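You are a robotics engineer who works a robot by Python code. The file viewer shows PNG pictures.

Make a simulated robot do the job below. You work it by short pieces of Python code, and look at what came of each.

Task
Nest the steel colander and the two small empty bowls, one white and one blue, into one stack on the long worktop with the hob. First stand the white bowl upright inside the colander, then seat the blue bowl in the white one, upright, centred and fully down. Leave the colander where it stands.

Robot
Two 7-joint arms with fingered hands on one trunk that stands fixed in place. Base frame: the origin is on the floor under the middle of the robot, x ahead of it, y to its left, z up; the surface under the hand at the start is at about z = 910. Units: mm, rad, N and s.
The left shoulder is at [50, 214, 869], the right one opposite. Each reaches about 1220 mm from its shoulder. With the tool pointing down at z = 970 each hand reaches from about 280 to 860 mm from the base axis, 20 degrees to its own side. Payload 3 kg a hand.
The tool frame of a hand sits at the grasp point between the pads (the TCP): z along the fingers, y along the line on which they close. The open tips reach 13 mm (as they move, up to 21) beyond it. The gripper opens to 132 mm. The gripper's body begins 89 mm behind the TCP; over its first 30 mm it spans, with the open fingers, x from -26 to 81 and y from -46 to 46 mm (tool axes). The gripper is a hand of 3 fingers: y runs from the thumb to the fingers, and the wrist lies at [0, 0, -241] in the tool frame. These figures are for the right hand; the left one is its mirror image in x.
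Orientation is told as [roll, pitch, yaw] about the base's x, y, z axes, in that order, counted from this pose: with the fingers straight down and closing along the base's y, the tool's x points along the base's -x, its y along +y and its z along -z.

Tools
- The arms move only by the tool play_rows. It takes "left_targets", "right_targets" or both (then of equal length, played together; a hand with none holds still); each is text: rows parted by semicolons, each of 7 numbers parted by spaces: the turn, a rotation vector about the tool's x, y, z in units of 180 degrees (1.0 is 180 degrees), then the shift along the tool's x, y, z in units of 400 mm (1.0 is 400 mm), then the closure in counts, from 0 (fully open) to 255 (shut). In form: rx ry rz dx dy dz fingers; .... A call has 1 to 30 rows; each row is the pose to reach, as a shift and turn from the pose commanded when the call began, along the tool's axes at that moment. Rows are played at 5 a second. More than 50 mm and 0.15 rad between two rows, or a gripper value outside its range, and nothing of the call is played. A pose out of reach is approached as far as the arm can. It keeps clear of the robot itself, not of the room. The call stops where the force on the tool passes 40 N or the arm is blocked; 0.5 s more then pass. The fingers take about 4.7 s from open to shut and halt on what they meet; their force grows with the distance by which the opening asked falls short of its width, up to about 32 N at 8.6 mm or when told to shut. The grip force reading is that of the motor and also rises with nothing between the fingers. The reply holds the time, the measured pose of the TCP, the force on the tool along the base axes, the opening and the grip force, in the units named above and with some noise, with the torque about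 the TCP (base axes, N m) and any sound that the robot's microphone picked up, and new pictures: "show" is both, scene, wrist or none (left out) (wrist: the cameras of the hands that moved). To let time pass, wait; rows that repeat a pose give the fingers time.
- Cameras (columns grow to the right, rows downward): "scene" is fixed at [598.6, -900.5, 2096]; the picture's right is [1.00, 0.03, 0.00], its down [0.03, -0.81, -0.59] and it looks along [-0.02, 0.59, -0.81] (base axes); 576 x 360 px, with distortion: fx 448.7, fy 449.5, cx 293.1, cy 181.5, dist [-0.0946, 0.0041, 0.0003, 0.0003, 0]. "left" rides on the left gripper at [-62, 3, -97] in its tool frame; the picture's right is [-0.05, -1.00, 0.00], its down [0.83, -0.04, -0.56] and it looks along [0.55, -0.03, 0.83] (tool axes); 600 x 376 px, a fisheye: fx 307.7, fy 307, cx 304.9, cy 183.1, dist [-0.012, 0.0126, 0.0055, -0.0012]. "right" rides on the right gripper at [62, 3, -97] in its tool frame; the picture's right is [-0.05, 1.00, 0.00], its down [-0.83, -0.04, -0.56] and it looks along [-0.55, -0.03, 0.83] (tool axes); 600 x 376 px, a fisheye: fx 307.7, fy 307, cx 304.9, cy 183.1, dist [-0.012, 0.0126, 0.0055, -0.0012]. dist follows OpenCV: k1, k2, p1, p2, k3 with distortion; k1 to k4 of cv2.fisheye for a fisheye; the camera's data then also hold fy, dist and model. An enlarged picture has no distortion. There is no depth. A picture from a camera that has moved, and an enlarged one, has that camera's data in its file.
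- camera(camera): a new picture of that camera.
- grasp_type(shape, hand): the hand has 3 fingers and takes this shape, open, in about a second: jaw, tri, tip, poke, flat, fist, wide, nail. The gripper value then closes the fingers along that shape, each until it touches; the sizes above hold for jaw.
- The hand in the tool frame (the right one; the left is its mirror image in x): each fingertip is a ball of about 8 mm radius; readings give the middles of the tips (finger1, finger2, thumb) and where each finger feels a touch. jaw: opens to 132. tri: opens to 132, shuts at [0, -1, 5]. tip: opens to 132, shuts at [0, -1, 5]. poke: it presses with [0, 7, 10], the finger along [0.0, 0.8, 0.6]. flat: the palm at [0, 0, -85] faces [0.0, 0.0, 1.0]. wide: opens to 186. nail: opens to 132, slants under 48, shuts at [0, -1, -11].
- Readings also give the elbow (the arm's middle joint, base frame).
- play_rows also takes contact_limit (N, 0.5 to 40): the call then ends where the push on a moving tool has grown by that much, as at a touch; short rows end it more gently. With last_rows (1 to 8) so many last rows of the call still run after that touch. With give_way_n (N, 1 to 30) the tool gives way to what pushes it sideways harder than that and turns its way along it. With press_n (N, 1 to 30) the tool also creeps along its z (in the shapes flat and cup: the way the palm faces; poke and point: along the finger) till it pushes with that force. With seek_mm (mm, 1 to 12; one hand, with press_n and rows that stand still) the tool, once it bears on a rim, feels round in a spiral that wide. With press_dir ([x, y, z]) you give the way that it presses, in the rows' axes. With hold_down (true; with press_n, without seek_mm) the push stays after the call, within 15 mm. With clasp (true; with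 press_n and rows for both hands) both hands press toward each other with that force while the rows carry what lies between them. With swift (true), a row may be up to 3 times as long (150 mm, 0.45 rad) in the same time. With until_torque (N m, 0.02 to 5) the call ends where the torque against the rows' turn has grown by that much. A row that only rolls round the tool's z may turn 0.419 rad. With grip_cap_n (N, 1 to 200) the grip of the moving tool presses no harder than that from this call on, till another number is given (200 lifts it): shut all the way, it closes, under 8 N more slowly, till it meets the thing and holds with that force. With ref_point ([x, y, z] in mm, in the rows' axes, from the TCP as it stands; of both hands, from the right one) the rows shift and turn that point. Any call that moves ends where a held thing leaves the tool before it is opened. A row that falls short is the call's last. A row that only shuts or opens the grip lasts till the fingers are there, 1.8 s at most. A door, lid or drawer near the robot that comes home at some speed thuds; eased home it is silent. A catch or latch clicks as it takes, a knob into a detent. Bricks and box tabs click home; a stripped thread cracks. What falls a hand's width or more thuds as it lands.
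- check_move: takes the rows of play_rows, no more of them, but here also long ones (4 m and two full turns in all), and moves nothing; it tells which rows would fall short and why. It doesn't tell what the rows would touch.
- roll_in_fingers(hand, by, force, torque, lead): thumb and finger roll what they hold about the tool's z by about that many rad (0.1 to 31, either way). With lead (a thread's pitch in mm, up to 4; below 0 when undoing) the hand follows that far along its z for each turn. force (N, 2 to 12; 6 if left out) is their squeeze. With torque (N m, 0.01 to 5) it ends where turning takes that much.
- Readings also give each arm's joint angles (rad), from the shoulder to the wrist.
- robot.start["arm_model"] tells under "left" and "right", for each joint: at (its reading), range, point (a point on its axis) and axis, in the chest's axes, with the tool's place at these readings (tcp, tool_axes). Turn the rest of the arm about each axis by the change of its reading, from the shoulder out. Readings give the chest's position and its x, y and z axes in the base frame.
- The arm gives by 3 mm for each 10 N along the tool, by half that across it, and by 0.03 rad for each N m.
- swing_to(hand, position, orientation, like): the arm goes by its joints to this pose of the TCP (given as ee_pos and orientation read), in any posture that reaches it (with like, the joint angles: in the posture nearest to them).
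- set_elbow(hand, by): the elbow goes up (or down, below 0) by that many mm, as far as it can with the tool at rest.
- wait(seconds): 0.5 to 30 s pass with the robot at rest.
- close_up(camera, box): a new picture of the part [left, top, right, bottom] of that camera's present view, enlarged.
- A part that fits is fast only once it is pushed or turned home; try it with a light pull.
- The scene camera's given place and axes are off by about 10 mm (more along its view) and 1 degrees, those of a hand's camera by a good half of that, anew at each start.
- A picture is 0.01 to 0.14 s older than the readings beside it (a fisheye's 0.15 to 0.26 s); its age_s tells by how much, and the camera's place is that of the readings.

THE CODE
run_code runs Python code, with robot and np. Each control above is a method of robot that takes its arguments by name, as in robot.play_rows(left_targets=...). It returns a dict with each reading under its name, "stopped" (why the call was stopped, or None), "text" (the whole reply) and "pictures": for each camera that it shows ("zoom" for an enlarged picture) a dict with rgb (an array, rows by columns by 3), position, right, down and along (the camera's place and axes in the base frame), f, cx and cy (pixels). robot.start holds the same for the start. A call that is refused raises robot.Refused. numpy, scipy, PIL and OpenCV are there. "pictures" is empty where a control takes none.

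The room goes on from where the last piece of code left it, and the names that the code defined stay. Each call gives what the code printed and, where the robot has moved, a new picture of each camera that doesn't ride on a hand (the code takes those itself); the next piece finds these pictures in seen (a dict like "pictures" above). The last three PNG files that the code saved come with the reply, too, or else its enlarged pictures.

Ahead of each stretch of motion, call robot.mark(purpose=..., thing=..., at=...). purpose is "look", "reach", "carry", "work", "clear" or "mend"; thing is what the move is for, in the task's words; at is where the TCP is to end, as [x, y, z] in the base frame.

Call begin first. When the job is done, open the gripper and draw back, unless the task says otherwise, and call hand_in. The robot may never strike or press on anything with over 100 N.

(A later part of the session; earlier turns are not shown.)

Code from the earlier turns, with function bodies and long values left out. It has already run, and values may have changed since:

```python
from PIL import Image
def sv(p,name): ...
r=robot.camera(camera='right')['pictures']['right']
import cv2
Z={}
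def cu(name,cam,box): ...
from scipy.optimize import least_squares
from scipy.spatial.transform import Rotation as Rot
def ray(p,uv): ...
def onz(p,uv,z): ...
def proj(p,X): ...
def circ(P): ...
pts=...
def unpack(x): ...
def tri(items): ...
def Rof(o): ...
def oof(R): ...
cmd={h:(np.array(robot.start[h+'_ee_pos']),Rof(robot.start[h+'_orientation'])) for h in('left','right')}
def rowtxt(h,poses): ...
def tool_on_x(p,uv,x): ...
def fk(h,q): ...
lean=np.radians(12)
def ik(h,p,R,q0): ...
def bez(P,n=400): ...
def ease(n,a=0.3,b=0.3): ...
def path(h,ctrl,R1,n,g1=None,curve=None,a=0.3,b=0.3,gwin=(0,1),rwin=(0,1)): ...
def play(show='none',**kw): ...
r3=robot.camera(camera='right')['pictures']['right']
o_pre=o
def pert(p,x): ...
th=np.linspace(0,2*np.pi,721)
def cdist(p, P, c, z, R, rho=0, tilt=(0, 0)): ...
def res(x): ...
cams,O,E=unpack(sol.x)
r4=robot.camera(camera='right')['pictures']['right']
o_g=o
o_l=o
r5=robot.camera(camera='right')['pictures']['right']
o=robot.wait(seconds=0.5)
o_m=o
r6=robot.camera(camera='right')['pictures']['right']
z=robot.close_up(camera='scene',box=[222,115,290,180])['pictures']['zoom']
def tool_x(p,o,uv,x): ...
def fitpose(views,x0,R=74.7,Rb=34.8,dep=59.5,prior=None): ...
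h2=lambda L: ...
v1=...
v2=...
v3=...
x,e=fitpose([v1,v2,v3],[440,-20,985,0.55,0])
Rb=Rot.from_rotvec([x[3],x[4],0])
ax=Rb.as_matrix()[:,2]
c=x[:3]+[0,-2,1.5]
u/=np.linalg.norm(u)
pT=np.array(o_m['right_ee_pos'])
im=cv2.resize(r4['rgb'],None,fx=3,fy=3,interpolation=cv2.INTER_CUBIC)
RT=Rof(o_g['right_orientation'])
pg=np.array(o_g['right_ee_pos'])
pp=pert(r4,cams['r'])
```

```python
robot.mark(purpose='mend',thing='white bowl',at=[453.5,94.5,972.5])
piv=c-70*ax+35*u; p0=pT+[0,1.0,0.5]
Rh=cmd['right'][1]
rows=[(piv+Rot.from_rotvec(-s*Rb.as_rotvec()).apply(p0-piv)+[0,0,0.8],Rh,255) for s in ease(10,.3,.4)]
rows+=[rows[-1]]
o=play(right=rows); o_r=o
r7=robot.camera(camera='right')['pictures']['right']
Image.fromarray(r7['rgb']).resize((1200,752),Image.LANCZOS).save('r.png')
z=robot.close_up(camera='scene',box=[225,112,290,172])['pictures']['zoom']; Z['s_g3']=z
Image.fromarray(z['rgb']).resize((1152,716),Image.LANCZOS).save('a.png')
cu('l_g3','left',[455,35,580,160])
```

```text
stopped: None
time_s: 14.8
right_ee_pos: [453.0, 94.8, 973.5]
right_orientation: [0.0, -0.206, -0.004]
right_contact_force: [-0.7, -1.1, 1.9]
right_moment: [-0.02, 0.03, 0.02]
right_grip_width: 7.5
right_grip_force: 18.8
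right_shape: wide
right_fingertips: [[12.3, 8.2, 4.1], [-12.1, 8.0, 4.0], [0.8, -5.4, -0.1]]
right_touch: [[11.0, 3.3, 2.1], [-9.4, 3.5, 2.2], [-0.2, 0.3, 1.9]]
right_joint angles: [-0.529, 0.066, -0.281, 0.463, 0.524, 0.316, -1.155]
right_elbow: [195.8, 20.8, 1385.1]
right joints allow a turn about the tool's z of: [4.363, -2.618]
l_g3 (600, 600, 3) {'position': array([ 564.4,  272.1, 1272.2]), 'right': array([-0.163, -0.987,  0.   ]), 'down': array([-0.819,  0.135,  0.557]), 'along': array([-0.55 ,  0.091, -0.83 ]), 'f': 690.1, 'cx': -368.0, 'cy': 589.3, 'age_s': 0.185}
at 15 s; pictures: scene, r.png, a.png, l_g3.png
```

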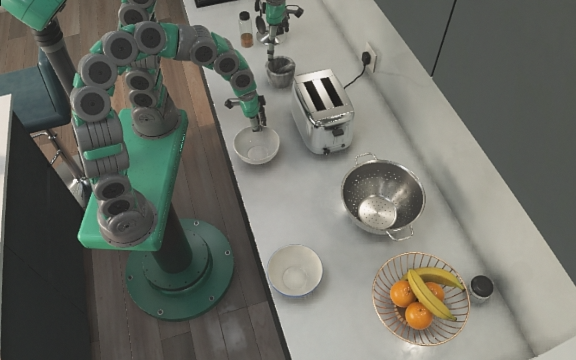

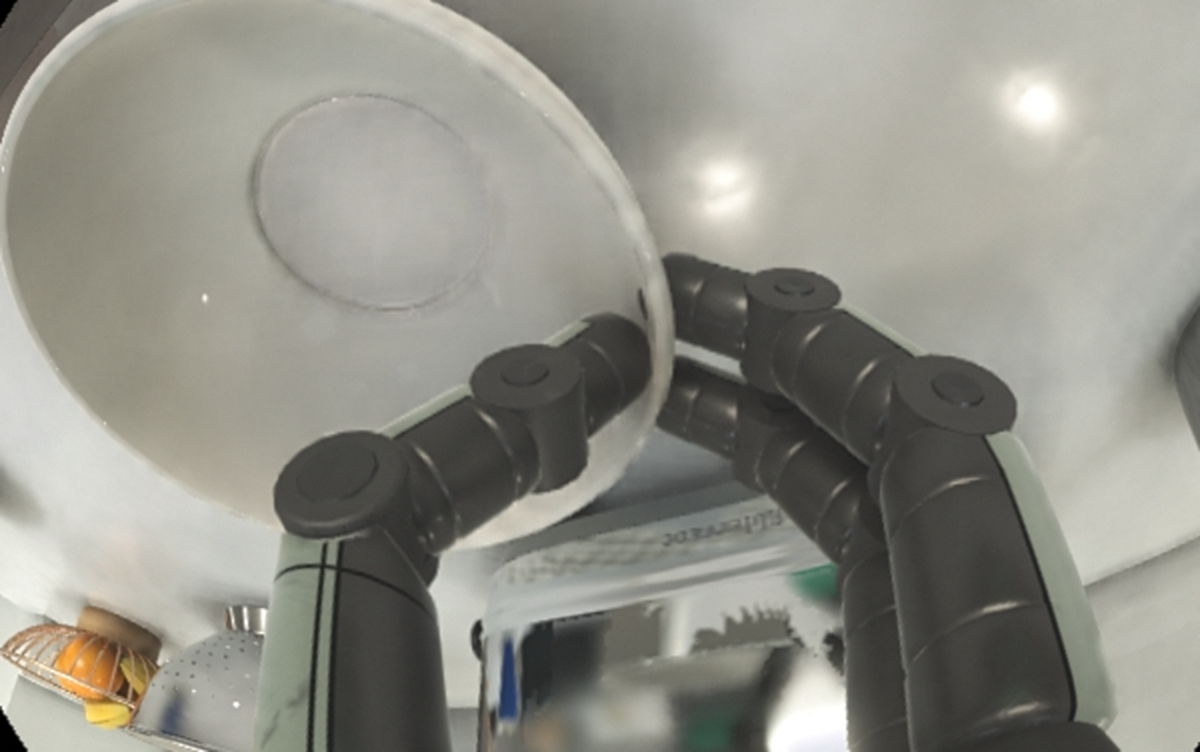

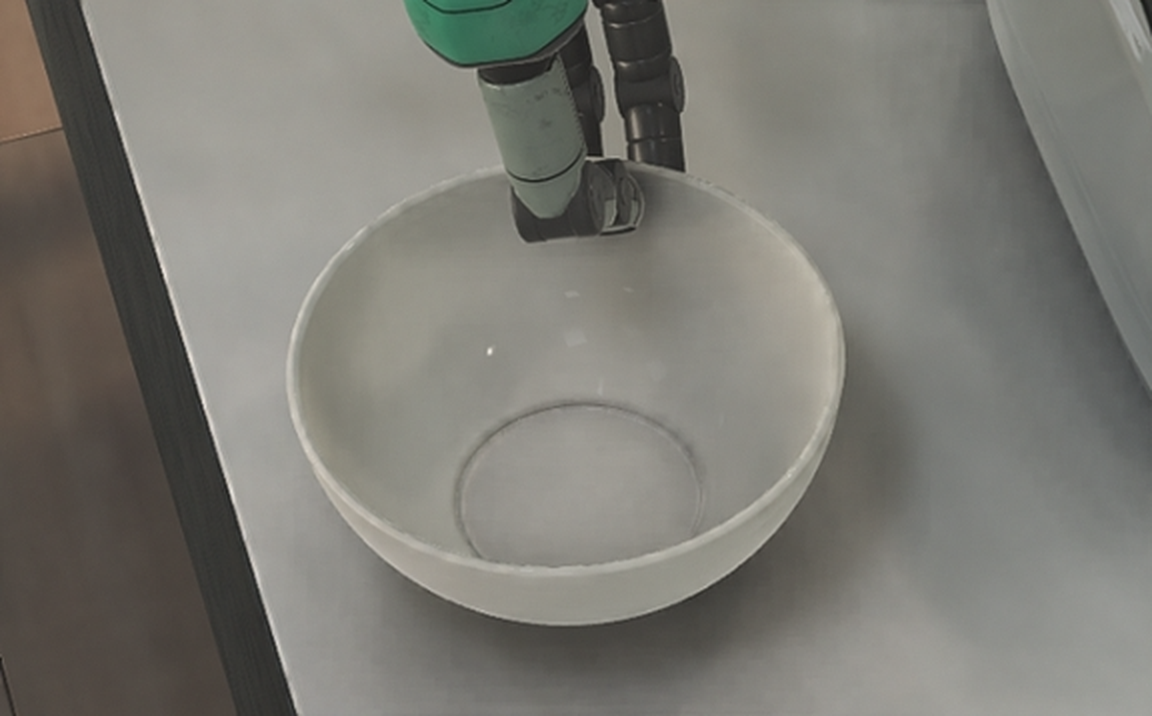

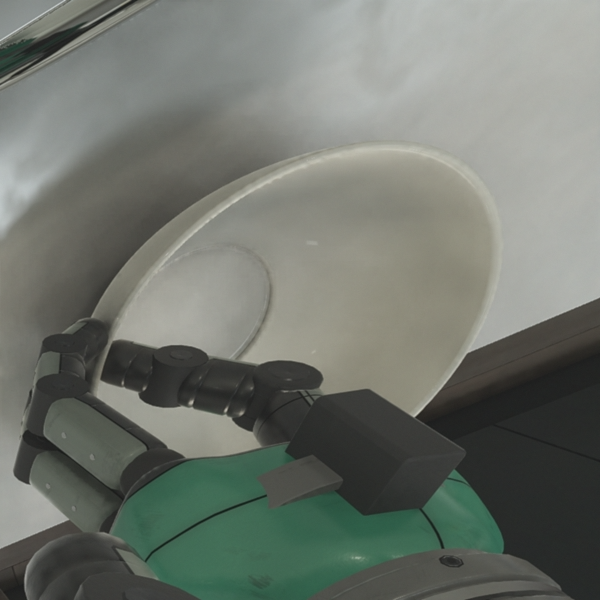

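```python
v1=(pert(Z['s_g3'],cams['s']),h2([(287,375),(303,302),(350,235),(420,188),(490,165),(700,177),(770,220),(825,285),(845,360),(828,432),(780,497),(710,546),(635,570),(560,577),(470,566),(390,535),(330,487),(298,435)]),h2([(455,495),(472,447),(520,413),(580,402),(640,413),(685,448),(703,495)]))
v2=(pert(r7,cams['r']),h2([(15,105),(60,45),(120,3),(440,3),(530,72),(605,155),(655,245),(545,528),(470,547),(260,519),(180,480),(100,417),(40,340),(5,265)]),h2([(252,190),(268,135),(305,105),(355,95),(410,107),(460,145),(492,215),(475,272),(435,302),(385,310),(325,293),(275,250)]))
v3=(pert(Z['l_g3'],cams['l']),[(125,305),(165,252),(225,198),(300,158),(380,142),(445,155),(487,192),(503,245),(492,305),(460,365),(420,412)],[(165,268),(200,248),(232,243),(262,260),(272,292),(260,330),(238,358)])
for V in([v1,v2,v3],[v1,v2],[v2]):
    x,e=fitpose(V,[445,25,980,0,0]); print(x,np.degrees(x[3:]),e)
print(circ(onz(v1[0],v1[1],978)),circ(onz(pert(Z['s_white.2'],cams['s']),pts['s_white.2'],978)))
```

```text
[445.83   27.645 979.913  -0.      0.004] [-0.021  0.227] 2.5073717656090255
[446.552  27.705 980.154  -0.01    0.005] [-0.584  0.292] 2.054655736175053
[447.164  26.749 978.186  -0.014  -0.017] [-0.811 -0.948] 1.6815766376739103
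(np.float64(445.7819999975565), np.float64(28.54789806700046), np.float64(74.51243797571904), np.float64(0.7147727196639231)) (np.float64(443.7078105532347), np.float64(48.80611608980462), np.float64(75.09105919147555), np.float64(0.5306920558093204))
at 15 s; pictures: none, as the robot has not moved
```

```python
robot.mark(purpose='mend',thing='white bowl',at=[448.5,27.5,963.5])
Rg=Rof([0.02,-lean,0.0])
p,R=cmd['right']
rows=[(p,R,215)]
P=path('right',[p+[0,-10,30],[449,40,1003],[448.5,27.5,1001]],Rg,16)
rows+=[(a,b,max(8,215-13*(i+1))) for i,(a,b,_) in enumerate(P)]
rows+=[(np.array([448.5,27.5,zz]),Rg,8) for zz in (1000,998)]
o=play(right=rows,grip_cap_n=200)
r8=robot.camera(camera='right')['pictures']['right']
im=cv2.resize(r8['rgb'],None,fx=2,fy=2,interpolation=cv2.INTER_CUBIC)
def ring(im,p,c,R,k=2,col=(255,0,0)):
    for uv in proj(p,np.c_[R*np.cos(th[::10]),R*np.sin(th[::10]),0*th[::10]]+c): cv2.circle(im,tuple(int(round(v)) for v in (uv+.5)*k-.5),1,col,-1)
ring(im,pert(r8,cams['r']),[446,28,978.5],74.7)
Image.fromarray(im).save('r.png')
```

```text
stopped: None
time_s: 20.9
right_ee_pos: [447.6, 28.5, 998.4]
right_orientation: [0.026, -0.207, -0.004]
right_contact_force: [0.1, 0.1, -0.7]
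right_moment: [-0.04, -0.02, -0.02]
right_grip_width: 179.1
right_grip_force: 0.1
right_shape: wide
right_fingertips: [[12.3, 98.3, -10.0], [-11.5, 99.0, -10.2], [-0.5, -100.1, -13.0]]
right_joint angles: [-0.475, 0.024, -0.216, 0.497, 0.442, 0.305, -1.264]
right_elbow: [187.6, -36.7, 1413.4]
right joints allow a turn about the tool's z of: [2.618, -2.618]
at 21 s; pictures: scene, r.png
```

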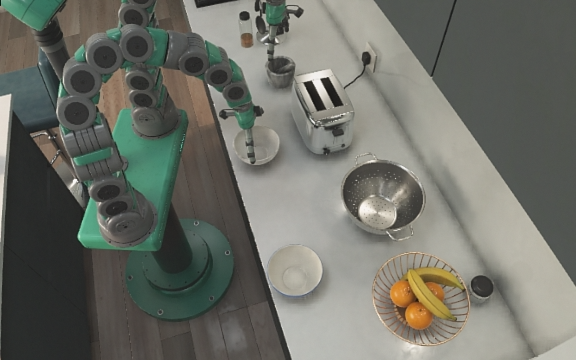

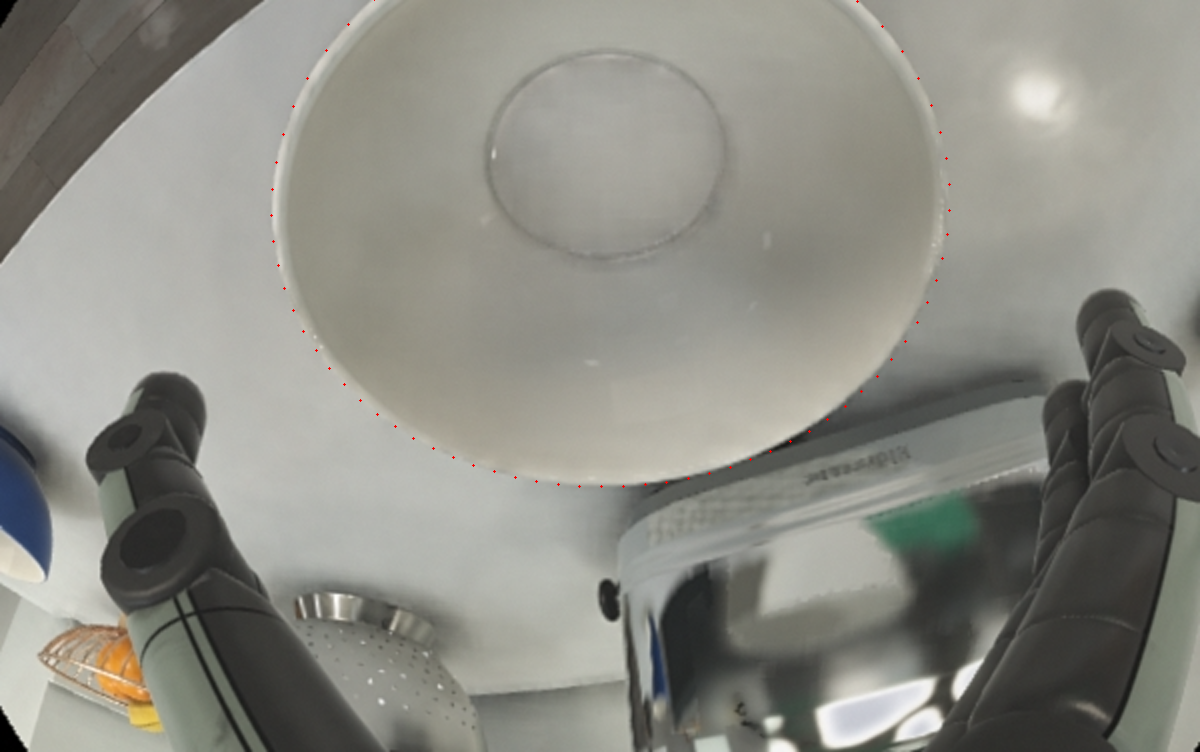

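```python
robot.mark(purpose='reach',thing='white bowl',at=[448.5,27.5,962.5])
P=path('right',[[448.5,27.5,962.5]],Rg,4,g1=14)
P+=[(P[-1][0],Rg,75)]*3
o=play(right=P); o_g2=o
r9=robot.camera(camera='right')['pictures']['right']
Image.fromarray(r9['rgb']).resize((1200,752),Image.LANCZOS).save('r.png')
```

```text
stopped: None
time_s: 23.7
right_ee_pos: [446.7, 27.8, 964.0]
right_orientation: [0.024, -0.207, -0.004]
right_contact_force: [-1.2, -2.7, 4.6]
right_mean force: [-0.93, -1.52, 3.35]
right_moment: [-0.07, 0.01, 0.02]
right_grip_width: 150.7
right_grip_force: 13.0
right_shape: wide
right_fingertips: [[12.0, 82.0, -0.4], [-11.6, 81.0, 1.3], [-0.8, -82.9, -1.3]]
right_touch: [[9.7, 72.4, -14.8], [-11.0, 73.1, -10.5], [0.3, -74.3, -15.6]]
right_joint angles: [-0.501, 0.035, -0.222, 0.52, 0.483, 0.269, -1.29]
right_elbow: [196.7, -27.7, 1393.9]
right joints allow a turn about the tool's z of: [4.712, -2.618]
at 24 s; pictures: scene, r.png
```

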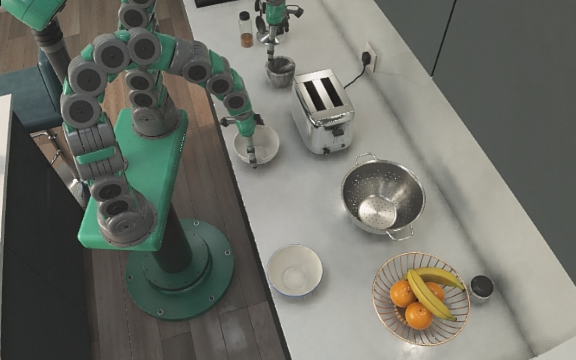

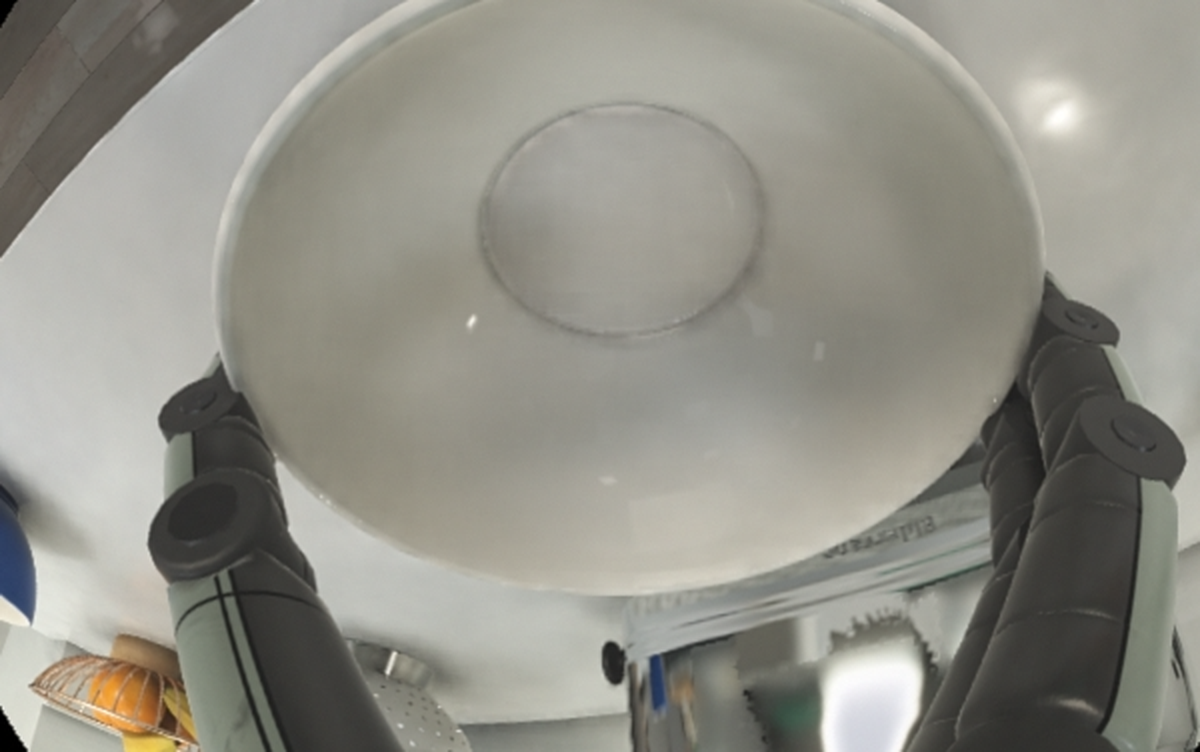

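```python
def show(o): print('\n'.join(t for t in o['text'].split('\n') if not t.startswith(('left','chest','right_joint','right_elbow','right joints','right_shape'))))
o=robot.wait(seconds=0.8); show(o)
```

```text
time_s: 24.5
right_ee_pos: [446.8, 27.7, 964.2]
right_orientation: [0.02, -0.205, -0.006]
right_contact_force: [-1.5, -1.8, 4.0]
right_mean force: [-0.86, -1.75, 4.29]
right_moment: [-0.17, -0.01, -0.01]
right_grip_width: 151.4
right_grip_force: 18.9
right_fingertips: [[12.2, 82.1, 1.3], [-11.6, 81.0, 1.3], [0.0, -81.8, -0.5]]
right_touch: [[10.0, 73.2, -15.1], [-10.4, 73.0, -9.1], [0.1, -74.2, -16.2]]
at 24 s; pictures: scene
```

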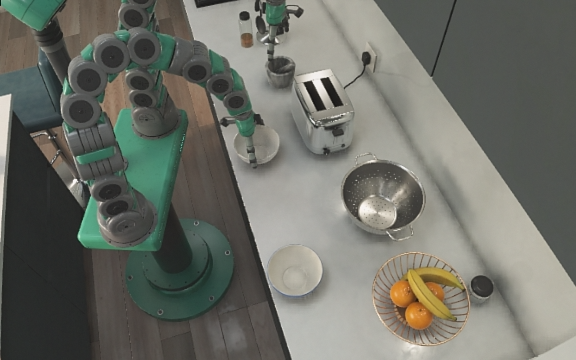

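```python
p,R=cmd['right']
o=play(right=[(p+[0,0,2.0],R,255)]*4)
```

```text
stopped: None
time_s: 25.8
right_ee_pos: [446.7, 27.4, 964.4]
right_orientation: [0.019, -0.205, -0.006]
right_contact_force: [-1.0, -1.7, 2.6]
right_mean force: [-0.23, -1.29, 1.12]
right_moment: [-0.25, 0.05, 0.01]
right_grip_width: 149.7
right_grip_force: 29.6
right_shape: wide
right_fingertips: [[12.3, 80.8, 1.3], [-11.6, 81.0, 1.3], [-0.1, -80.7, 0.8]]
right_touch: [[10.6, 74.2, -14.9], [-11.3, 74.0, -10.8], [0.0, -74.2, -15.9]]
right_joint angles: [-0.501, 0.035, -0.223, 0.518, 0.483, 0.271, -1.288]
right_elbow: [199.1, -25.3, 1397.5]
right joints allow a turn about the tool's z of: [4.712, -2.618]
at 26 s; pictures: scene
```

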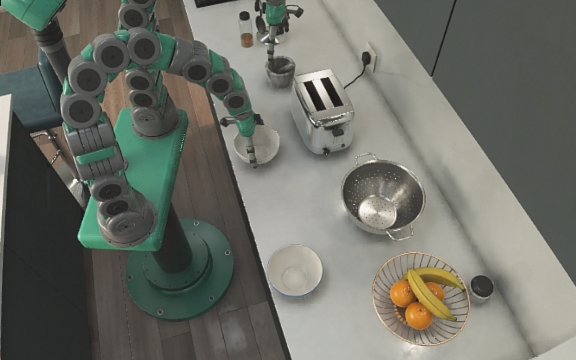

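```python
robot.mark(purpose='carry',thing='white bowl',at=[828,-191,980])
p,R=cmd['right']
o=play(right=[(p+[0,0,dz],R,255) for dz in (1,2,3,4,5,5,5,5)])
r9=robot.camera(camera='right')['pictures']['right']
Image.fromarray(r9['rgb']).resize((1200,752),Image.LANCZOS).save('r.png')
z=robot.close_up(camera='scene',box=[225,112,290,172])['pictures']['zoom']; Z['s_g4']=z
Image.fromarray(z['rgb']).resize((1152,716),Image.LANCZOS).save('a.png')
```

```text
stopped: None
time_s: 27.5
right_ee_pos: [446.3, 29.0, 968.0]
right_orientation: [0.025, -0.208, -0.005]
right_contact_force: [0.4, 0.1, -2.8]
right_mean force: [-0.16, -0.32, -3.19]
right_moment: [-0.01, -0.02, 0.03]
right_grip_width: 146.2
right_grip_force: 31.5
right_shape: wide
right_fingertips: [[12.3, 80.8, 1.3], [-11.6, 81.0, 1.3], [-0.1, -80.7, 0.8]]
right_touch: [[9.8, 73.1, -14.7], [-10.6, 73.5, -10.4], [0.2, -73.8, -14.9]]
right_joint angles: [-0.496, 0.033, -0.222, 0.517, 0.482, 0.274, -1.288]
right_elbow: [197.0, -27.6, 1399.7]
right joints allow a turn about the tool's z of: [2.793, -2.618]
at 28 s; pictures: scene, r.png, a.png
```

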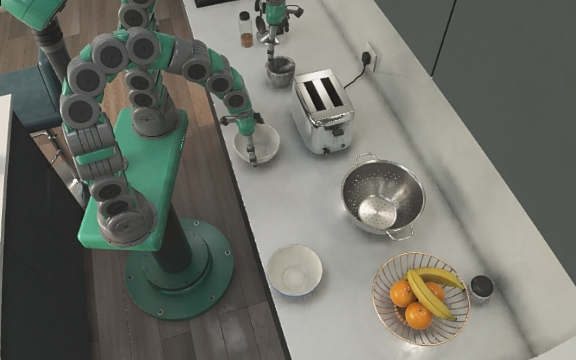

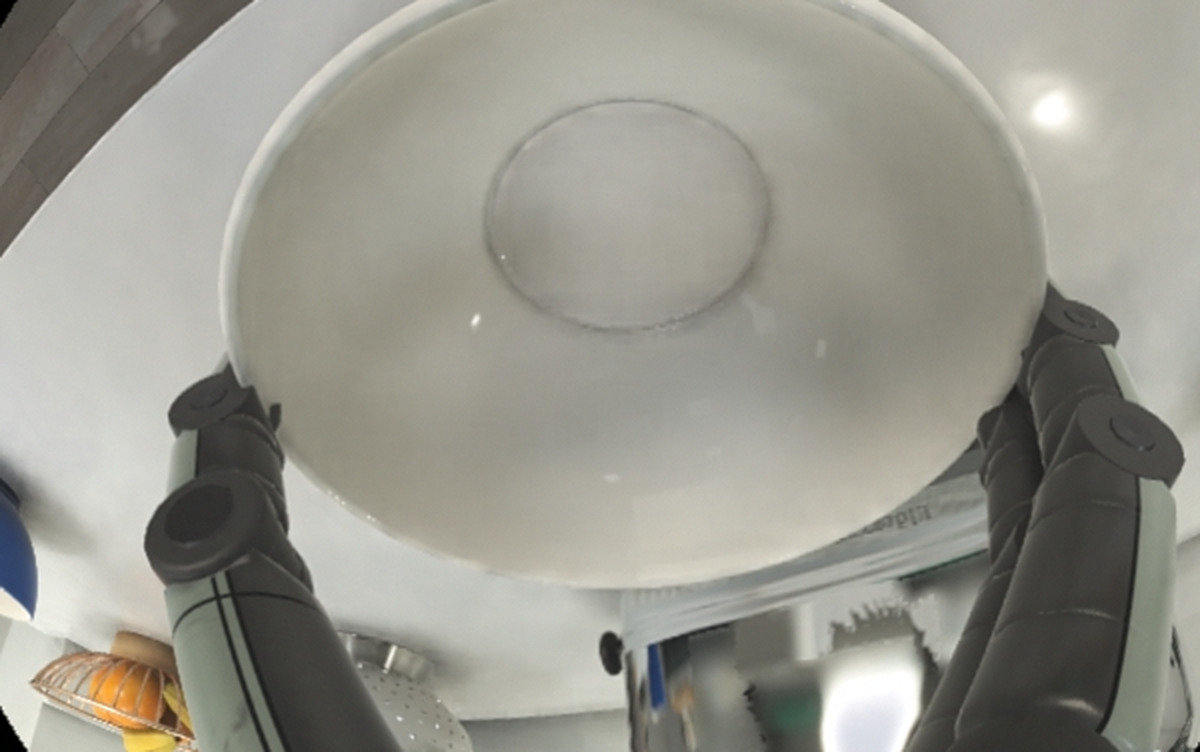

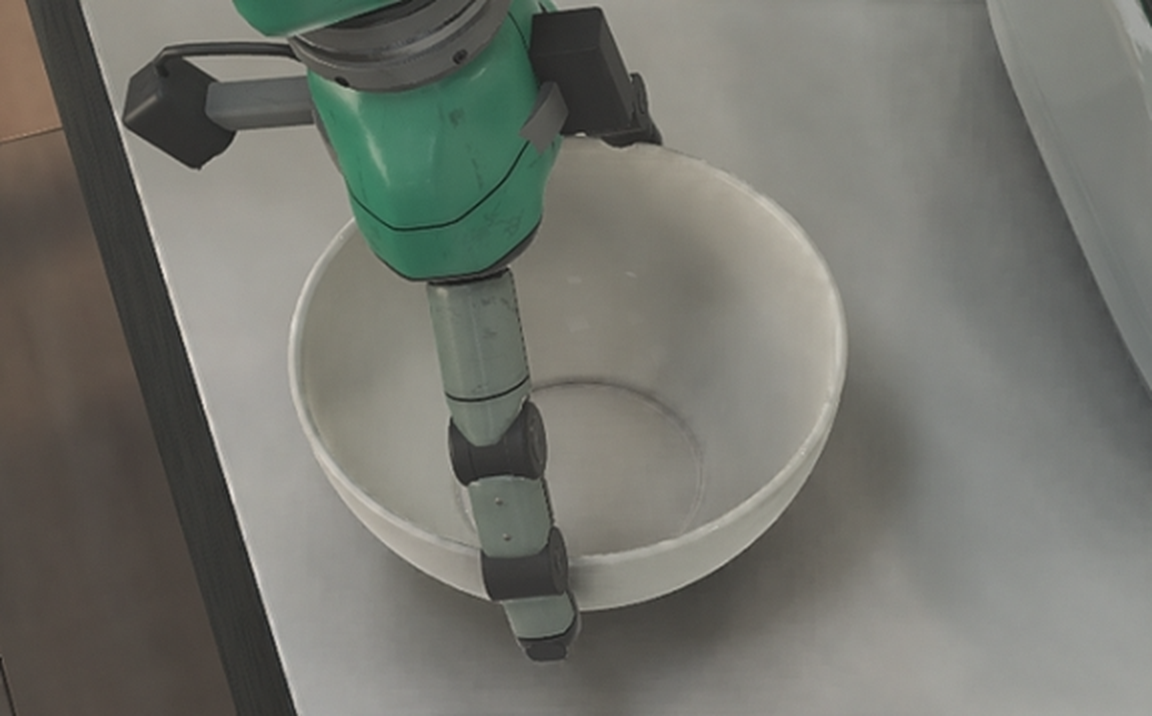

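```python
from scipy.ndimage import map_coordinates, gaussian_filter
def snap(p,c,R,tilt=(0,0),mode='dark',w=6,sig=1.0,n=72,angs=None):
    # picture points of a dark line / strongest edge near a projected circle
    g=gaussian_filter(p['rgb'].astype(float).mean(2),sig); a=np.linspace(0,2*np.pi,n,endpoint=False) if angs is None else np.radians(angs)
    Rm=Rot.from_rotvec([tilt[0],tilt[1],0]).as_matrix()
    U=proj(p,np.c_[R*np.cos(a),R*np.sin(a),0*a]@Rm.T+c); U2=proj(p,np.c_[R*np.cos(a+.01),R*np.sin(a+.01),0*a]@Rm.T+c)
    T=U2-U; N=np.c_[T[:,1],-T[:,0]]; N/=np.linalg.norm(N,axis=1,keepdims=True); out=[]; s=np.arange(-w,w+.01,.25)
    for u_,n_ in zip(U,N):
        q=u_+s[:,None]*n_
        if q.min()<1 or q[:,0].max()>g.shape[1]-2 or q[:,1].max()>g.shape[0]-2: continue
        f=lambda d: map_coordinates(g,(q+d*n_)[:,::-1].T,order=1,mode='nearest')
        sc=f(2.5)+f(-2.5)-2*f(0) if mode=='dark' else np.abs(f(.75)-f(-.75))
        out.append(q[np.argmax(sc)])
    return np.array(out)
def floor_px(p,o,cb):
    pp=pert(p,cams['r']); c=np.array(o['right_ee_pos'])+cb
    P=snap(pp,c,34.8); e=cv2.fitEllipse(P.astype(np.float32)); return np.round(np.r_[e[0],e[1]],2)
cb=np.array([-1.5,0,-46.]); o_a=o
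print(floor_px(r9,o,cb))
o=robot.wait(seconds=1.5); show(o)
r10=robot.camera(camera='right')['pictures']['right']
print(floor_px(r10,o,cb))
Image.fromarray(r10['rgb']).resize((1200,752),Image.LANCZOS).save('r.png')
```

```text
[311.53 103.71 123.52 140.76]
time_s: 29.0
right_ee_pos: [446.3, 29.1, 968.0]
right_orientation: [0.026, -0.208, -0.005]
right_contact_force: [0.4, -0.1, -4.0]
right_mean force: [0.07, 0.01, -3.26]
right_moment: [0.01, 0.0, 0.0]
right_grip_width: 146.2
right_grip_force: 31.8
right_fingertips: [[12.3, 80.8, 1.3], [-11.6, 81.0, 1.3], [-0.1, -80.7, 0.8]]
right_touch: [[9.9, 74.3, -14.8], [-10.7, 74.2, -9.5], [-0.3, -73.9, -15.3]]
[311.73 103.39 124.72 140.01]
at 29 s; pictures: scene, r.png
```

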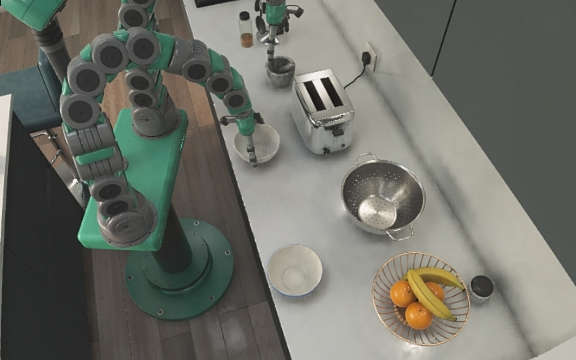

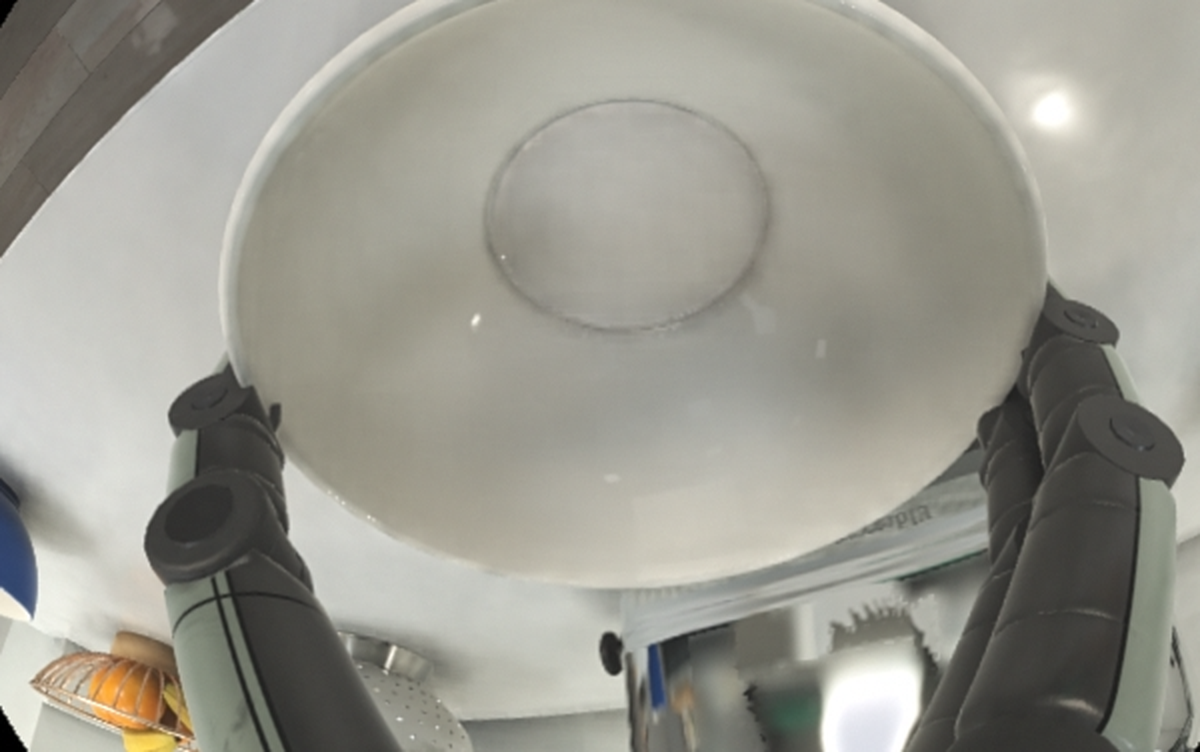

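```python
COL=np.array([825.8,-190.5]); 
def bowlpts(c):  # c: rim centre
    a=np.linspace(0,2*np.pi,48,endpoint=False); return np.vstack([np.c_[r_*np.cos(a),r_*np.sin(a),0*a-d]+c for r_,d in((75,0),(73,12),(69,25),(62,38),(52,50),(40,61),(37,71),(18,71))])
colrim=np.vstack([np.c_[r_*np.cos(th[::6])+COL[0],r_*np.sin(th[::6])+COL[1],0*th[::6]+1036] for r_ in(111,120)])
toast=np.array([np.r_[np.array([612,-12])*(1-s)+np.array(e_)*s,zz] for e_ in([755,25],[540,210]) for s in np.linspace(0,1,15) for zz in range(920,1100,20)])
from scipy.spatial.distance import cdist as cd
P=path('right',[[450,15,1030],[500,-170,1110],[740,-190,1150],[815,-190,1120],[826,-190.5,1088]],Rg,28,a=0.35,b=0.3)
for p_,_,_ in P:
    B=bowlpts(p_+[-2,0,14]); print(np.round(p_),round(cd(B,colrim).min()),round(cd(B,toast).min()))
print(robot.check_move(right_targets=rowtxt('right',P+[([829,-190,1040],Rg,255),([829,-190,975],Rg,255)]))['text'])
```

```text
[449.  27. 971.] 248 71
[449.  26. 975.] 246 71
[450.  23. 981.] 243 71
[451.  18. 989.] 238 71
[454.  10. 998.] 230 71
[ 459.   -1. 1009.] 220 69
[ 466.  -13. 1020.] 208 67
[ 475.  -28. 1031.] 194 62
[ 487.  -44. 1043.] 177 56
[ 503.  -62. 1055.] 158 48
[ 521.  -79. 1067.] 138 40
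[ 540.  -95. 1077.] 118 38
[ 561. -110. 1086.] 98 39
[ 583. -124. 1094.] 79 46
[ 606. -136. 1102.] 62 57
[ 631. -147. 1108.] 47 69
[ 655. -157. 1113.] 27 85
[ 681. -166. 1117.] 24 100
[ 707. -174. 1119.] 26 114
[ 733. -180. 1120.] 27 126
[ 757. -184. 1119.] 26 136
[ 778. -187. 1116.] 33 143
[ 795. -189. 1112.] 45 147
[ 808. -190. 1106.] 52 151
[ 818. -190. 1100.] 56 152
[ 823. -190. 1094.] 56 153
[ 825. -190. 1089.] 55 153
[ 826. -190. 1088.] 55 153
every row is in reach
right fingertips at the last pose, as now bent (base frame): [[816.0, -109.0, 972.0], [839.0, -109.0, 977.0], [828.0, -271.0, 972.0]]
at 29 s; pictures: scene
```

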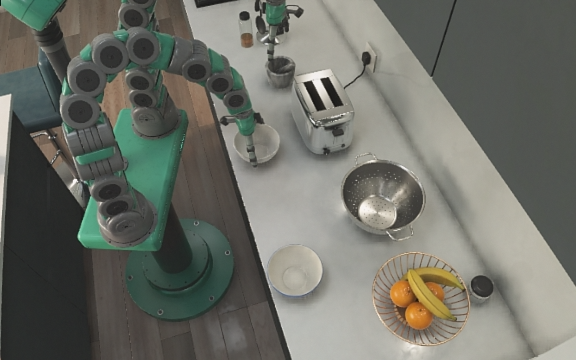

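```python
P=path('right',[[450,10,1030],[450,-230,1090],[720,-200,1150],[825,-190,1160],[829,-190.5,1110],[829,-190.5,1060]],Rg,30,a=0.3,b=0.3)
cl=[(cd(bowlpts(p_+[-2,0,14]),colrim).min(),cd(np.vstack([bowlpts(p_+[-2,0,14]),p_+[22,92,0]]),toast).min()) for p_,_,_ in P]; print(np.min(cl,0))
t=robot.check_move(right_targets=rowtxt('right',P))['text']; print(t)
if t.startswith('every') and np.min(cl)>15:
    robot.mark(purpose='carry',thing='white bowl',at=[829,-190.5,986])
    o=play(right=P); o_c=o
    r11=robot.camera(camera='right')['pictures']['right']
    Image.fromarray(r11['rgb']).resize((1200,752),Image.LANCZOS).save('r.png')
    z=robot.close_up(camera='scene',box=[335,148,435,243])['pictures']['zoom']; Z['s_c1']=z
    Image.fromarray(z['rgb']).resize((1152,716),Image.LANCZOS).save('a.png')
```

```text
[27.348 49.324]
every row is in reach
right fingertips at the last pose, as now bent (base frame): [[816.0, -109.0, 1057.0], [839.0, -109.0, 1062.0], [828.0, -271.0, 1057.0]]
stopped: None
time_s: 35.4
right_ee_pos: [827.6, -189.9, 1058.7]
right_orientation: [0.019, -0.208, -0.003]
right_contact_force: [0.0, -0.1, -2.9]
right_moment: [0.0, 0.03, 0.02]
right_grip_width: 146.1
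right_grip_force: 31.9
right_shape: wide
right_fingertips: [[12.3, 80.8, 1.3], [-11.6, 81.0, 1.3], [-0.1, -80.7, 0.8]]
right_touch: [[9.5, 74.6, -15.3], [-10.9, 73.7, -9.5], [-0.9, -72.5, -15.3]]
right_joint angles: [0.023, 0.342, -0.028, 0.033, 0.044, 0.59, -1.529]
right_elbow: [519.0, -206.2, 1306.5]
right joints allow a turn about the tool's z of: [4.538, -1.571]
at 35 s; pictures: scene, r.png, a.png
```

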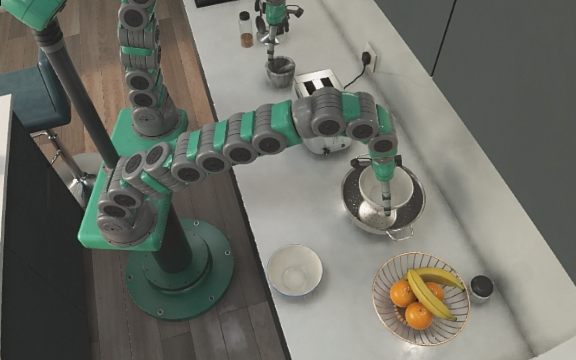

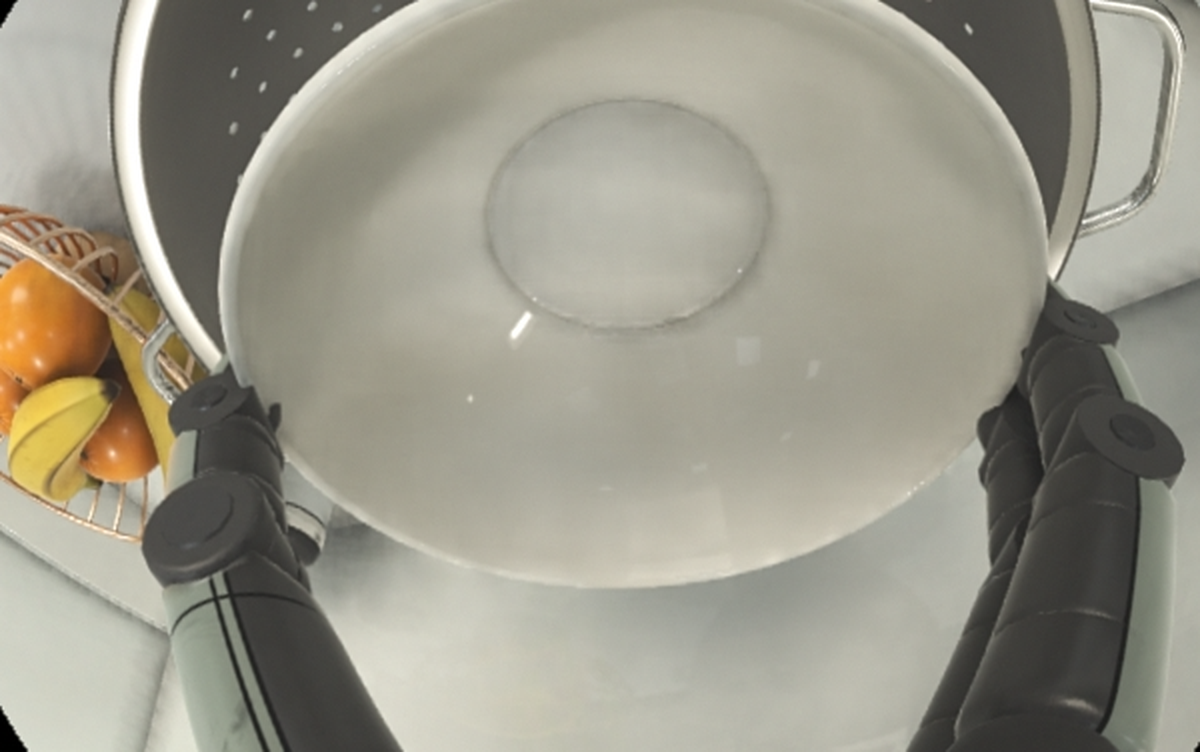

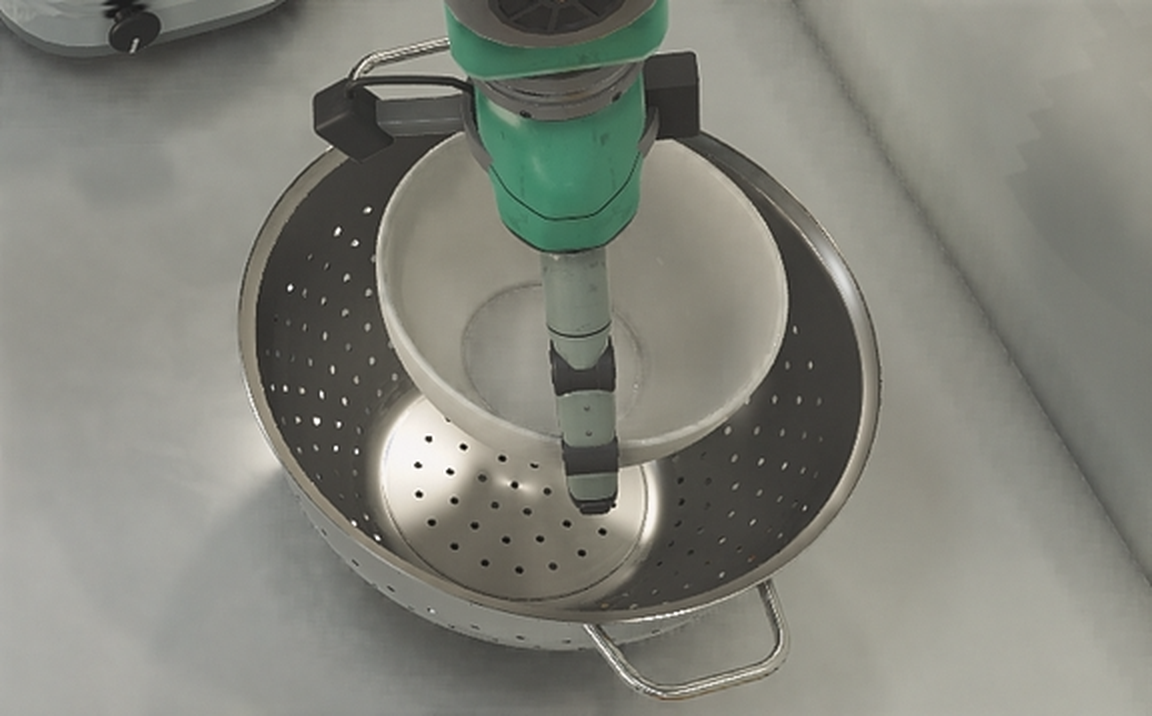

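```python
pp=pert(r11,cams['r']); sp=pert(Z['s_c1'],cams['s'])
wr=h2([(410,3),(330,63),(262,145),(225,230),(220,300),(300,470),(380,530),(480,570),(620,588),(760,570),(870,525),(960,457),(1048,250),(1030,170),(980,90),(900,15)])
wb=h2([(486,215),(505,157),(555,113),(630,99),(700,114),(750,153),(772,210),(755,268),(705,312),(630,329),(555,315),(505,272)])
ws=h2([(376,265),(390,205),(425,157),(460,133),(690,148),(745,195),(778,250),(789,305),(775,362),(735,413),(680,440),(630,449),(540,443),(470,417),(415,370),(385,315)])
for V in([(pp,wr,wb)],[(pp,wr,wb),(sp,ws,None)]):
    x,e=fitpose(V,[826,-190,1073,0,0]); print(x,np.degrees(x[3:]),e)
print('scene only',np.round(circ(onz(sp,ws,1072)),1))
cr=h2([(118,5),(109,100),(116,180),(138,260),(175,330),(205,368),(1090,5),(1101,80),(1098,160),(1080,230),(1060,275)])
for zz in(1031,1033,1035,1037): print(zz,np.round(circ(onz(pp,cr,zz)),1),np.round(circ(onz(pert(Z['s_col'],cams['s']),pts['s_col'],zz)),1))
```

```text
[ 828.871 -187.146 1073.8      0.006    0.015] [0.32  0.841] 0.7789569977339745
[ 828.593 -186.843 1073.721    0.002    0.009] [0.1   0.544] 1.0605218738489934
scene only [ 827.9 -185.9   75.3    0.6]
1031 [ 827.8 -191.6  123.6    0.3] [ 826.3 -188.   120.5    0.9]
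1033 [ 826.4 -191.6  121.3    0.3] [ 825.9 -189.3  120.2    0.9]
1035 [ 824.9 -191.6  119.1    0.3] [ 825.5 -190.6  120.     0.9]
1037 [ 823.4 -191.6  116.9    0.3] [ 825.  -192.   119.8    0.9]
at 35 s; pictures: none, as the robot has not moved
```

```python
robot.mark(purpose='carry',thing='white bowl',at=[826,-194.5,985])
o=play(right=path('right',[[826,-194.5,1040],[826,-194.5,1020],[826,-194.5,995]],Rg,8))
if o['stopped'] is None and o['right_contact_force'][2]<-1.5:
    o=play(right=[([826,-194.5,zz],Rg,255) for zz in np.arange(993,977,-2.)],contact_limit=3.5)
o_d=o
r12=robot.camera(camera='right')['pictures']['right']
Image.fromarray(r12['rgb']).resize((1200,752),Image.LANCZOS).save('r.png')
z=robot.close_up(camera='scene',box=[335,148,435,243])['pictures']['zoom']; Z['s_c2']=z
Image.fromarray(z['rgb']).resize((1152,716),Image.LANCZOS).save('a.png')
```

```text
stopped: None
time_s: 37.2
right_ee_pos: [825.5, -193.6, 994.5]
right_orientation: [0.019, -0.208, -0.003]
right_contact_force: [1.0, -0.7, -3.5]
right_moment: [-0.01, -0.02, -0.01]
right_grip_width: 146.1
right_grip_force: 32.1
right_shape: wide
right_fingertips: [[11.4, 80.0, 0.7], [-11.6, 81.0, 1.3], [-0.1, -80.7, 0.8]]
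right_touch: [[10.5, 73.5, -15.5], [-10.9, 74.0, -10.0], [-0.2, -74.0, -15.5]]
right_joint angles: [0.03, 0.319, -0.03, 0.122, 0.051, 0.494, -1.546]
right_elbow: [520.7, -206.3, 1293.6]
right joints allow a turn about the tool's z of: [4.712, -1.396]
stopped: stopped in row 6 (right hand): the force on the tool changed by as much as was asked; the commanded pose now lies on the row's line, as far along as the tool got
time_s: 39.0
right_ee_pos: [823.8, -195.0, 987.4]
right_orientation: [0.018, -0.208, -0.003]
right_contact_force: [-0.4, -0.4, -1.8]
right_moment: [-0.01, -0.01, -0.04]
right_grip_width: 146.2
right_grip_force: 32.3
right_shape: wide
right_fingertips: [[11.4, 80.0, 0.7], [-11.5, 80.3, 1.9], [-0.1, -80.7, 0.8]]
right_touch: [[9.2, 74.0, -15.3], [-10.4, 74.4, -9.8], [0.2, -73.8, -15.5]]
right_joint angles: [0.03, 0.318, -0.031, 0.131, 0.051, 0.485, -1.546]
right_elbow: [517.7, -206.3, 1295.1]
right joints allow a turn about the tool's z of: [4.712, -1.396]
stopped in row 6 (right hand): the force on the tool changed by as much as was asked; the commanded pose now lies on the row's line, as far along as the tool got
at 39 s; pictures: scene, r.png, a.png
```

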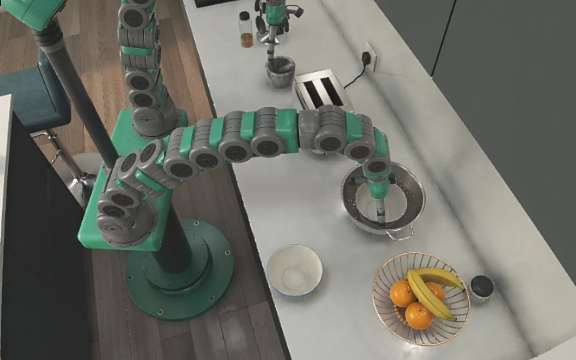

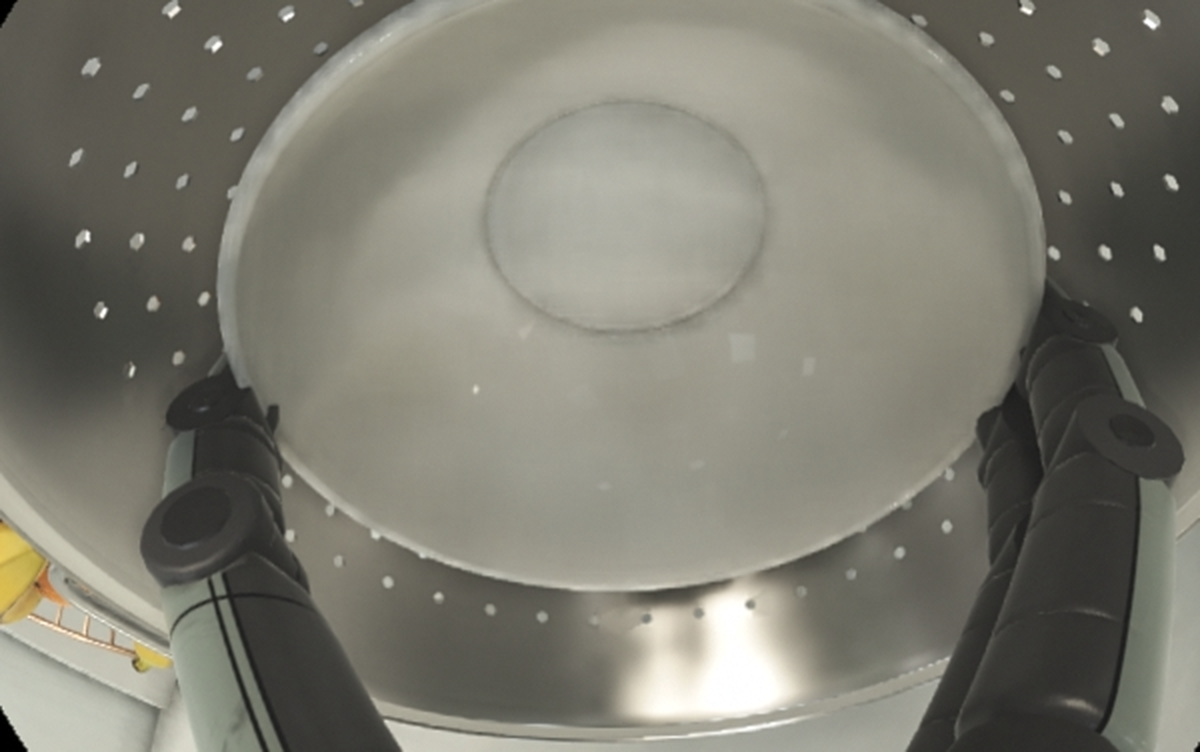

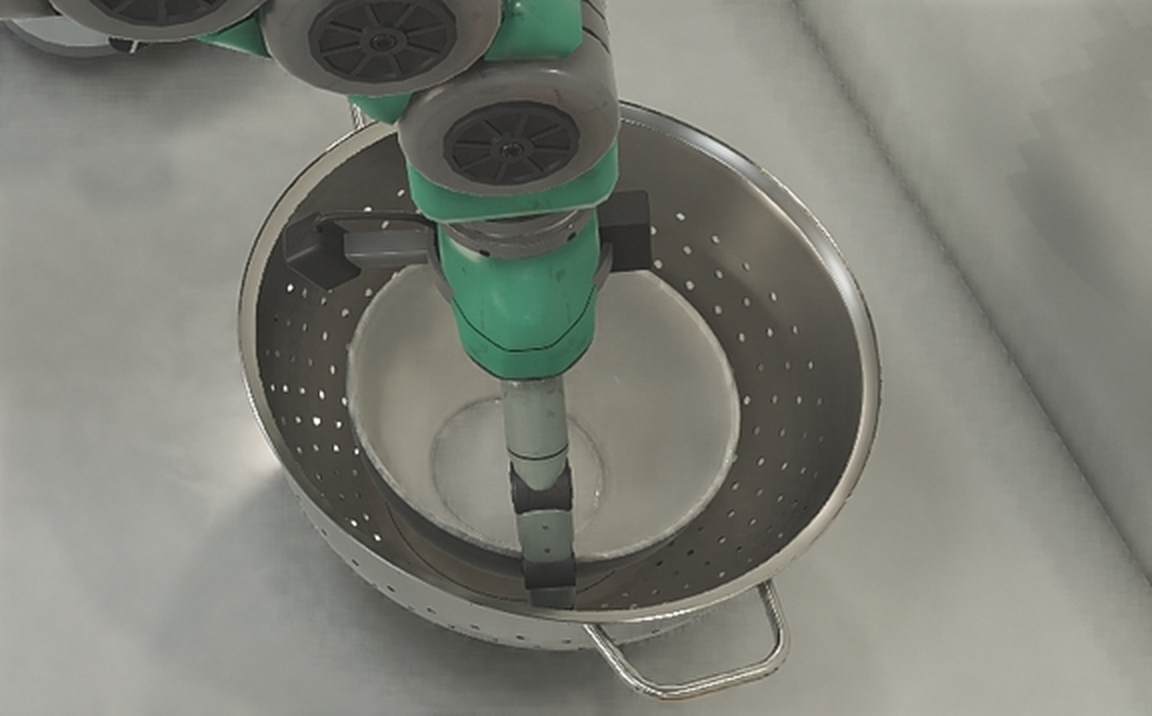

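```python
robot.mark(purpose='clear',thing='white bowl',at=[815,-200,1075])
cmd['right']=(np.array([825.5,-194.5,988.]),Rg)
p,R=cmd['right']
o=play(right=[(p+[0,0,-1],R,255),(p+[0,0,-1],R,35),(p+[0,0,-1],R,35)])
```

```text
stopped: None
time_s: 40.6
right_ee_pos: [824.8, -195.5, 986.1]
right_orientation: [0.018, -0.208, -0.003]
right_contact_force: [0.0, -0.5, -1.3]
right_mean force: [0.04, 0.75, 0.07]
right_moment: [0.06, 0.0, -0.03]
right_grip_width: 163.3
right_grip_force: 11.2
right_shape: wide
right_fingertips: [[11.7, 88.1, -3.8], [-12.5, 86.0, -3.3], [0.6, -86.8, -4.7]]
right_joint angles: [0.03, 0.318, -0.031, 0.131, 0.051, 0.485, -1.546]
right_elbow: [515.0, -205.6, 1297.1]
right joints allow a turn about the tool's z of: [4.712, -1.396]
at 41 s; pictures: scene
```

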